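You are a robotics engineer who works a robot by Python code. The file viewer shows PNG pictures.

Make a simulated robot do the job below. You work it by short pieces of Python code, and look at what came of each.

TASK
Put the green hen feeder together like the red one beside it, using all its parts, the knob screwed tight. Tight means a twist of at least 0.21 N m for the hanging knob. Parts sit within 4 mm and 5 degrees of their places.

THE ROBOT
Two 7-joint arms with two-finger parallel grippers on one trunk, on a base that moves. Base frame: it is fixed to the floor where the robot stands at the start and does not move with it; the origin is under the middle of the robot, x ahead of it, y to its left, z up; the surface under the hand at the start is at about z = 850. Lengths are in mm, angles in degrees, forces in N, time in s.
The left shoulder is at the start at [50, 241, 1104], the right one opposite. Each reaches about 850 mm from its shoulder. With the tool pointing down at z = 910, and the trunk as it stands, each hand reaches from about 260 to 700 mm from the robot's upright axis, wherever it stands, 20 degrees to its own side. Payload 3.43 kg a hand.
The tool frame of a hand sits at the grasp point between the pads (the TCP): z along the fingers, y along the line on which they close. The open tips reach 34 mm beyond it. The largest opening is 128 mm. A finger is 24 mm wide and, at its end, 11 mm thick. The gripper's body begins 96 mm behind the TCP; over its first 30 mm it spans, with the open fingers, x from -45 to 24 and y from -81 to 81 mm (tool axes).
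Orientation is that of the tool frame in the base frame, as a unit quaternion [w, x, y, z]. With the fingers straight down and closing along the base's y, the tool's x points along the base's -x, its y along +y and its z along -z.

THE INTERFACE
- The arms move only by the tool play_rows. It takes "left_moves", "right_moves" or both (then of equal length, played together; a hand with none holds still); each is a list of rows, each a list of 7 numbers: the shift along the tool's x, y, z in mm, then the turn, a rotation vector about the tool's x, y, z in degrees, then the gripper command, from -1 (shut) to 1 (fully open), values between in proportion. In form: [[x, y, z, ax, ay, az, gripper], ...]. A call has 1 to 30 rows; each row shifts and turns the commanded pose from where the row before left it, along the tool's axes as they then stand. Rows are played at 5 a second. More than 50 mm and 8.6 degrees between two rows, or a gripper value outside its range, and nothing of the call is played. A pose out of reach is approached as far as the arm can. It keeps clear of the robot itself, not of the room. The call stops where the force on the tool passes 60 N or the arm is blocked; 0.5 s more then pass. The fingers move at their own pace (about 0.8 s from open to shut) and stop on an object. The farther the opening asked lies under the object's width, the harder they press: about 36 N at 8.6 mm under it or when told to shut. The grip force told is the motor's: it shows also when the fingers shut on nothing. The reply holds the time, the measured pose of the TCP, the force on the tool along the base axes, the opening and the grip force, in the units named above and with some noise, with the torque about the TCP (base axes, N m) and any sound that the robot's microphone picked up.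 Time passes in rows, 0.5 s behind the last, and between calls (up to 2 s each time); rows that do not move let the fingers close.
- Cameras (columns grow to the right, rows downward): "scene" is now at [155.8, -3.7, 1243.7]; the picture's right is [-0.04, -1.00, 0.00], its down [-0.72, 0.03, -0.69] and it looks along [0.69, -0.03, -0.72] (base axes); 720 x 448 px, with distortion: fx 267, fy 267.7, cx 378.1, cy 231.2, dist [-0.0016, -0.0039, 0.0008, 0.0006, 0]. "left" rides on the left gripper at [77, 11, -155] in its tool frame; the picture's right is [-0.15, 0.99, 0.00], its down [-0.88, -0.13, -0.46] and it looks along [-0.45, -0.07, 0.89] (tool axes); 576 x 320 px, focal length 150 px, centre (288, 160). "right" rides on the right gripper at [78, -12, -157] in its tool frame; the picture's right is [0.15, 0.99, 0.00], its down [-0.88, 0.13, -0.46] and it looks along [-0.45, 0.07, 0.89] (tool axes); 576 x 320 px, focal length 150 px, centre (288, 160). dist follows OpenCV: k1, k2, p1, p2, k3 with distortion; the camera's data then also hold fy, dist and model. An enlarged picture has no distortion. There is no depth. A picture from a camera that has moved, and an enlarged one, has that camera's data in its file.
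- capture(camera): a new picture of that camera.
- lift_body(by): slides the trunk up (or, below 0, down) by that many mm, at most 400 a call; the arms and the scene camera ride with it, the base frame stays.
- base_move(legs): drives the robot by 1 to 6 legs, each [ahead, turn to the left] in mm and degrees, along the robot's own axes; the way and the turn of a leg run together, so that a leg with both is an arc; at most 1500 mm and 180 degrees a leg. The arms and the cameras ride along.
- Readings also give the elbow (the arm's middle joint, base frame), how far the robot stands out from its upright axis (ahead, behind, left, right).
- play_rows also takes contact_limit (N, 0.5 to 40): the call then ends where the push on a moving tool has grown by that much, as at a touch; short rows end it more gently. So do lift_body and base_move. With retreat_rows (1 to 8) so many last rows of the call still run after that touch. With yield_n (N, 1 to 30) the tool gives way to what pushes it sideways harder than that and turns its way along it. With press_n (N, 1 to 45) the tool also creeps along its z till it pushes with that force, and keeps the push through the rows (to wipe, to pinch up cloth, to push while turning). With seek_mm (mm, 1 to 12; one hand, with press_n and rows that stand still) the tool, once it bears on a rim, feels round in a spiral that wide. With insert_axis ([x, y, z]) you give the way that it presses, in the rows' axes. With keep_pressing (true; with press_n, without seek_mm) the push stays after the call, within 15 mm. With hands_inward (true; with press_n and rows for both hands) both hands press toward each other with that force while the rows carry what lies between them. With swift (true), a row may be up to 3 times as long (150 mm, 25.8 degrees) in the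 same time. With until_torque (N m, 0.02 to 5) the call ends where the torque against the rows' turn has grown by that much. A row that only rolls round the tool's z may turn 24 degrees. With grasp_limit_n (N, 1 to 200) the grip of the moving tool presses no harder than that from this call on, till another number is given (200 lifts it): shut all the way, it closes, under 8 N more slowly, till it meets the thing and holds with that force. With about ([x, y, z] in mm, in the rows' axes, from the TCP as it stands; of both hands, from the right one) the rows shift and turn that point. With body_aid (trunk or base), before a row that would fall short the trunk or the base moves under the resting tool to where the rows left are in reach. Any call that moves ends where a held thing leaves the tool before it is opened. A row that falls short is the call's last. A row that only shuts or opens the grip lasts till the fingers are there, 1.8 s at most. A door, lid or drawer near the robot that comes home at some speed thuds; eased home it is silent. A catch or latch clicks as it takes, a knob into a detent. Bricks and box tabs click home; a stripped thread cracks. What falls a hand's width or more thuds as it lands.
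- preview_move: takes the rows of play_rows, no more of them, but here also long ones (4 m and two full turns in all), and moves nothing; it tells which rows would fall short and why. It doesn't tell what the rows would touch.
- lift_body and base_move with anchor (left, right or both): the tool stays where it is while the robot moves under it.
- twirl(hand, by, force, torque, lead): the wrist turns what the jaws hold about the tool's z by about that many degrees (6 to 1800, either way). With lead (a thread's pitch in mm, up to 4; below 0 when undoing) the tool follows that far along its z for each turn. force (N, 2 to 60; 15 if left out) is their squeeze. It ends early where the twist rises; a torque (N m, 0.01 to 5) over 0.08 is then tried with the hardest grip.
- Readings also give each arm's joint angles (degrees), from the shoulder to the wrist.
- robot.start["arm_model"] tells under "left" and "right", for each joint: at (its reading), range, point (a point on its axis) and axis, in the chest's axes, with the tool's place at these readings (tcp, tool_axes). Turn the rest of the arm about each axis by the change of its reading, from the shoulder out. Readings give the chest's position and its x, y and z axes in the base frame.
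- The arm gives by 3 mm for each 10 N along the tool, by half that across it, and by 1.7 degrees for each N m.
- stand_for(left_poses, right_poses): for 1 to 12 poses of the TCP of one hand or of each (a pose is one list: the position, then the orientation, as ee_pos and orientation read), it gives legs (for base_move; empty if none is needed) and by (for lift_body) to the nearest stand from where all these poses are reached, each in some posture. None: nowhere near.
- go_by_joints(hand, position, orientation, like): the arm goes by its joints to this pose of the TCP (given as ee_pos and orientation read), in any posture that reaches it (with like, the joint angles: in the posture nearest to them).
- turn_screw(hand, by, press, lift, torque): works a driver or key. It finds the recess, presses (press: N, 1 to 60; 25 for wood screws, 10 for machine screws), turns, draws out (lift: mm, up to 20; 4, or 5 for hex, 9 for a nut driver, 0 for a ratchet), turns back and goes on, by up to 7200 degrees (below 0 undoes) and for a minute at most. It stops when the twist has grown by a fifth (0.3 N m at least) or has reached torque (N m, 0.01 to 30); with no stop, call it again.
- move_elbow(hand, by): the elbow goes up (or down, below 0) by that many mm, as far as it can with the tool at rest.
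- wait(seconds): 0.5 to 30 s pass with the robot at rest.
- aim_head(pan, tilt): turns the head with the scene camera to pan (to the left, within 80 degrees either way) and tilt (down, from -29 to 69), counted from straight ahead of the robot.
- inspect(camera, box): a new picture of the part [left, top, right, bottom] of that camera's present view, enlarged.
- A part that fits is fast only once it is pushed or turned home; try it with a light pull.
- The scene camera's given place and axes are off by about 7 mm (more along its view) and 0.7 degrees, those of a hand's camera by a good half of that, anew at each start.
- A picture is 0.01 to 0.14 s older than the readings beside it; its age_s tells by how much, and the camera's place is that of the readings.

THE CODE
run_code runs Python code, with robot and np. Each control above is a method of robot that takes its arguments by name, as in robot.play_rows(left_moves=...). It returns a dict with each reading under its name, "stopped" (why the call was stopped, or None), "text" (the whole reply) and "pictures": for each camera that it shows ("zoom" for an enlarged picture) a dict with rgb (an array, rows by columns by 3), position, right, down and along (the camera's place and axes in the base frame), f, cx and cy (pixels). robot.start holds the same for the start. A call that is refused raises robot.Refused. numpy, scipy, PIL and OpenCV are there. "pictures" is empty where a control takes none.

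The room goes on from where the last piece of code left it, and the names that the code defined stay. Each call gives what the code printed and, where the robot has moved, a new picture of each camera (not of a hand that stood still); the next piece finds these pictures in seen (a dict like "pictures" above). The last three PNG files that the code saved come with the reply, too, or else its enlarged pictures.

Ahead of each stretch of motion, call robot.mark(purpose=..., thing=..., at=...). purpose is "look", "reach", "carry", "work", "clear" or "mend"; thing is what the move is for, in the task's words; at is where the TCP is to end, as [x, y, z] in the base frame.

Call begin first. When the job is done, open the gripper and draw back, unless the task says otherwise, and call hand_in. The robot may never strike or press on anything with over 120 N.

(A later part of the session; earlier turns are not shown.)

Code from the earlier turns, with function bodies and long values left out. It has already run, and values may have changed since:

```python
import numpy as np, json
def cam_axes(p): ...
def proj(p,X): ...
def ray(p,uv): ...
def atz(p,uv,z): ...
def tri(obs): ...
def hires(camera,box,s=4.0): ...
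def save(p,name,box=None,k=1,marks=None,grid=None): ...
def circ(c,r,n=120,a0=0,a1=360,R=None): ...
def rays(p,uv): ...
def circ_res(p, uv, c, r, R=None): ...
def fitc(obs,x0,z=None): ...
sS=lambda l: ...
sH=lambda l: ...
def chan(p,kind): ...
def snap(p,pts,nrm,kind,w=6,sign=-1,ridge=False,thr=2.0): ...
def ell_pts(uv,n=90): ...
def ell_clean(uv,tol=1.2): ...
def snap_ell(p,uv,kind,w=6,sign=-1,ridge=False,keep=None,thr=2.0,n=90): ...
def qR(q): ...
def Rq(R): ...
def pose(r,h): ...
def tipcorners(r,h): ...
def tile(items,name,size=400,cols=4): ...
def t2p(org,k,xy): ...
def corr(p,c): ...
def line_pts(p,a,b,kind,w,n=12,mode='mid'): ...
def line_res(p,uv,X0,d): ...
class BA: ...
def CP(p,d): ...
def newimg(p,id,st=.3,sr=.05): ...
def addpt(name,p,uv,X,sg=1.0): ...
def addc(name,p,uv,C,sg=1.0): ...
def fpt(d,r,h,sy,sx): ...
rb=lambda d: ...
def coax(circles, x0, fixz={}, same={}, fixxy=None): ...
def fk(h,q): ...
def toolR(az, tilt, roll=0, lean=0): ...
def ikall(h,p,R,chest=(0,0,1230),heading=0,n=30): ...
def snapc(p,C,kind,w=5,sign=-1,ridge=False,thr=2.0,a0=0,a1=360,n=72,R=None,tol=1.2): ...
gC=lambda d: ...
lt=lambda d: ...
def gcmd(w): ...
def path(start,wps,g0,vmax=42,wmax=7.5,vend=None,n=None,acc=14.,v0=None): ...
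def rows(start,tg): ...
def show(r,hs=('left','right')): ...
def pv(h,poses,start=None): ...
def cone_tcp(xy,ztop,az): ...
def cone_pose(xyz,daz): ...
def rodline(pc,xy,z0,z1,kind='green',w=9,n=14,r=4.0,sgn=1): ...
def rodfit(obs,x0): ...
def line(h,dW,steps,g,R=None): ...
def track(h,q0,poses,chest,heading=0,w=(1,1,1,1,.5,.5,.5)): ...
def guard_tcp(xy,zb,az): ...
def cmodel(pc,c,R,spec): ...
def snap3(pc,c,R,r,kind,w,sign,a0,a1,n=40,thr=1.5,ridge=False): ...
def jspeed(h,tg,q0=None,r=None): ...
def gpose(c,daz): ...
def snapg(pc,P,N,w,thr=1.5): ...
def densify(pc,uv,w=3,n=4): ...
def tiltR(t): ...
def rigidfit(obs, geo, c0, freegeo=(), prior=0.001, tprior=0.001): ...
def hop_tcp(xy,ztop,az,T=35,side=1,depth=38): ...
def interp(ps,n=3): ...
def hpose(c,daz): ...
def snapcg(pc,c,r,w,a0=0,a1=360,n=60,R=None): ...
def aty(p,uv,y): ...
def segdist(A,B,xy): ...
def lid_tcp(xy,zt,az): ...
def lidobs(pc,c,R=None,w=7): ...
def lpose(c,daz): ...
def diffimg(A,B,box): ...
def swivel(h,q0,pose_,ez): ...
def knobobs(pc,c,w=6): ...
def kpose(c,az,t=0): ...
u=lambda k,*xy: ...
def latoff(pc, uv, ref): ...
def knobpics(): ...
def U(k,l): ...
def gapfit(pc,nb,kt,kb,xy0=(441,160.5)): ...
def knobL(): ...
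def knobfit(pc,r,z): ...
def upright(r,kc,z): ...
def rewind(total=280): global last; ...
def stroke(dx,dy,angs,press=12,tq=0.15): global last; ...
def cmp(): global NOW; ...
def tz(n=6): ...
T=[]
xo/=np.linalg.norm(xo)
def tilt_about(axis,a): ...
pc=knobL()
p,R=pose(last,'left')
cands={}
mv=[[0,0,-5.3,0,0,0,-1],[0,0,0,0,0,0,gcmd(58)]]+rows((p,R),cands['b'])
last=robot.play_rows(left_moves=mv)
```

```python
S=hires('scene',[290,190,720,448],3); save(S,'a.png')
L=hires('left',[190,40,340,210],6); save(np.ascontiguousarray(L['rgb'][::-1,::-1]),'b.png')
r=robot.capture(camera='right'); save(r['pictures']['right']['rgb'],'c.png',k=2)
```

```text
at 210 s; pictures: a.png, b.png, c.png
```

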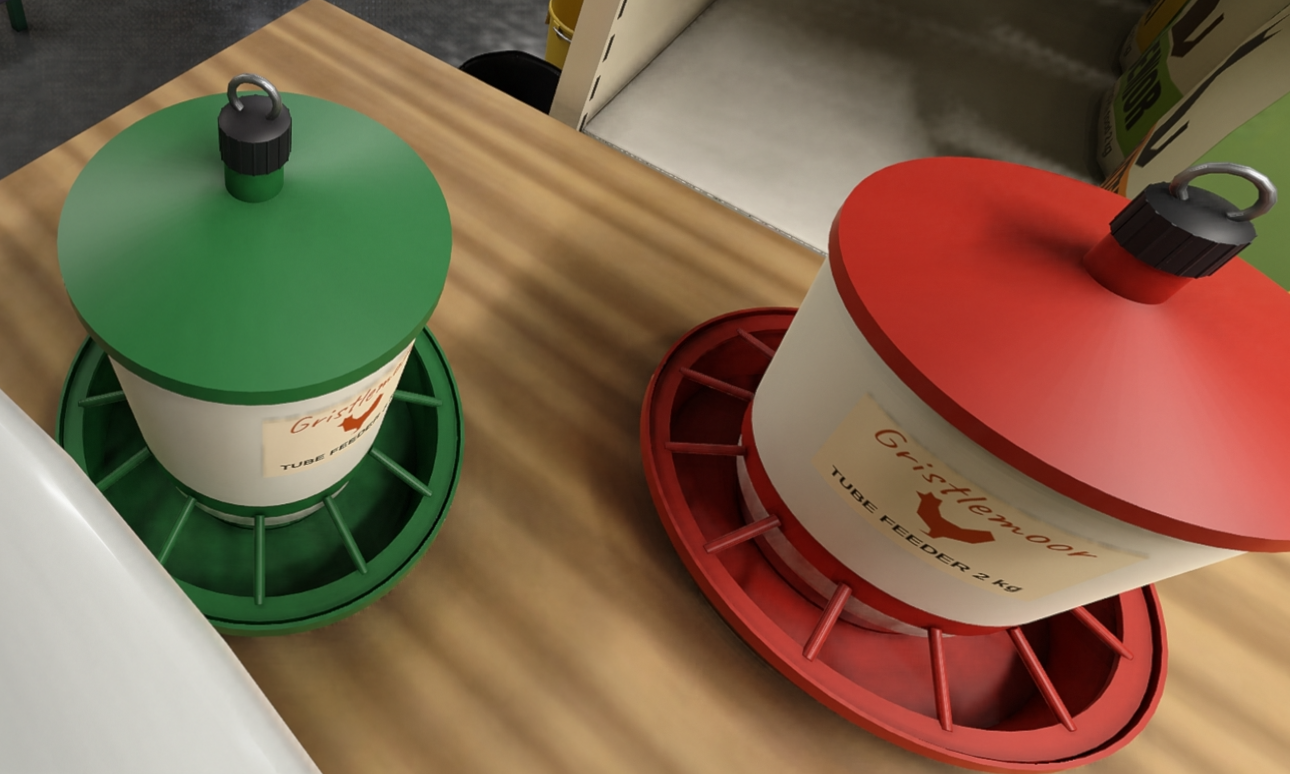

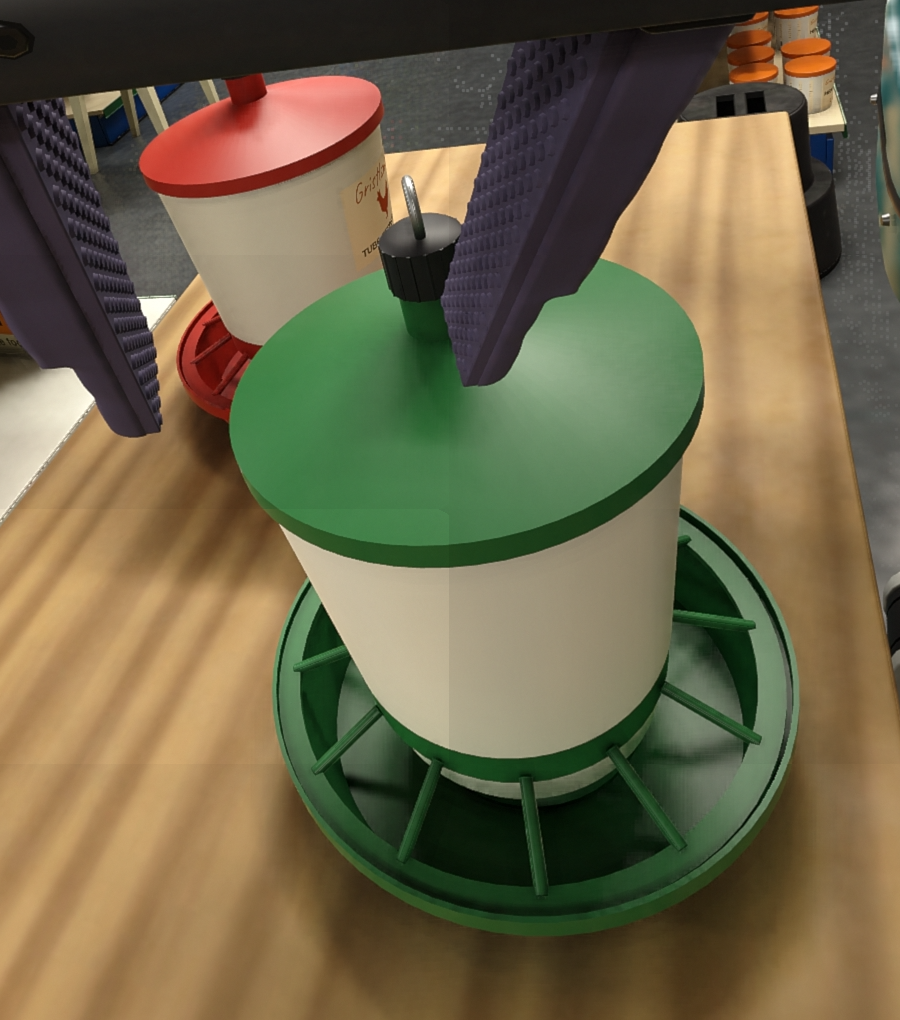

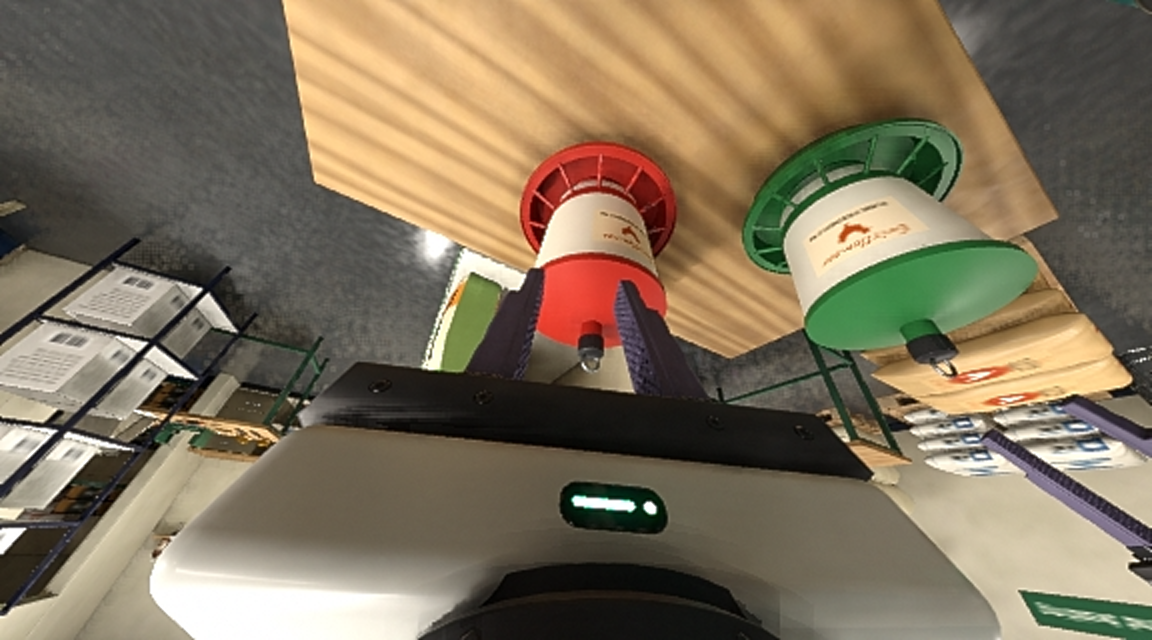

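Request:
hand_in()

```text
Handed in.
```

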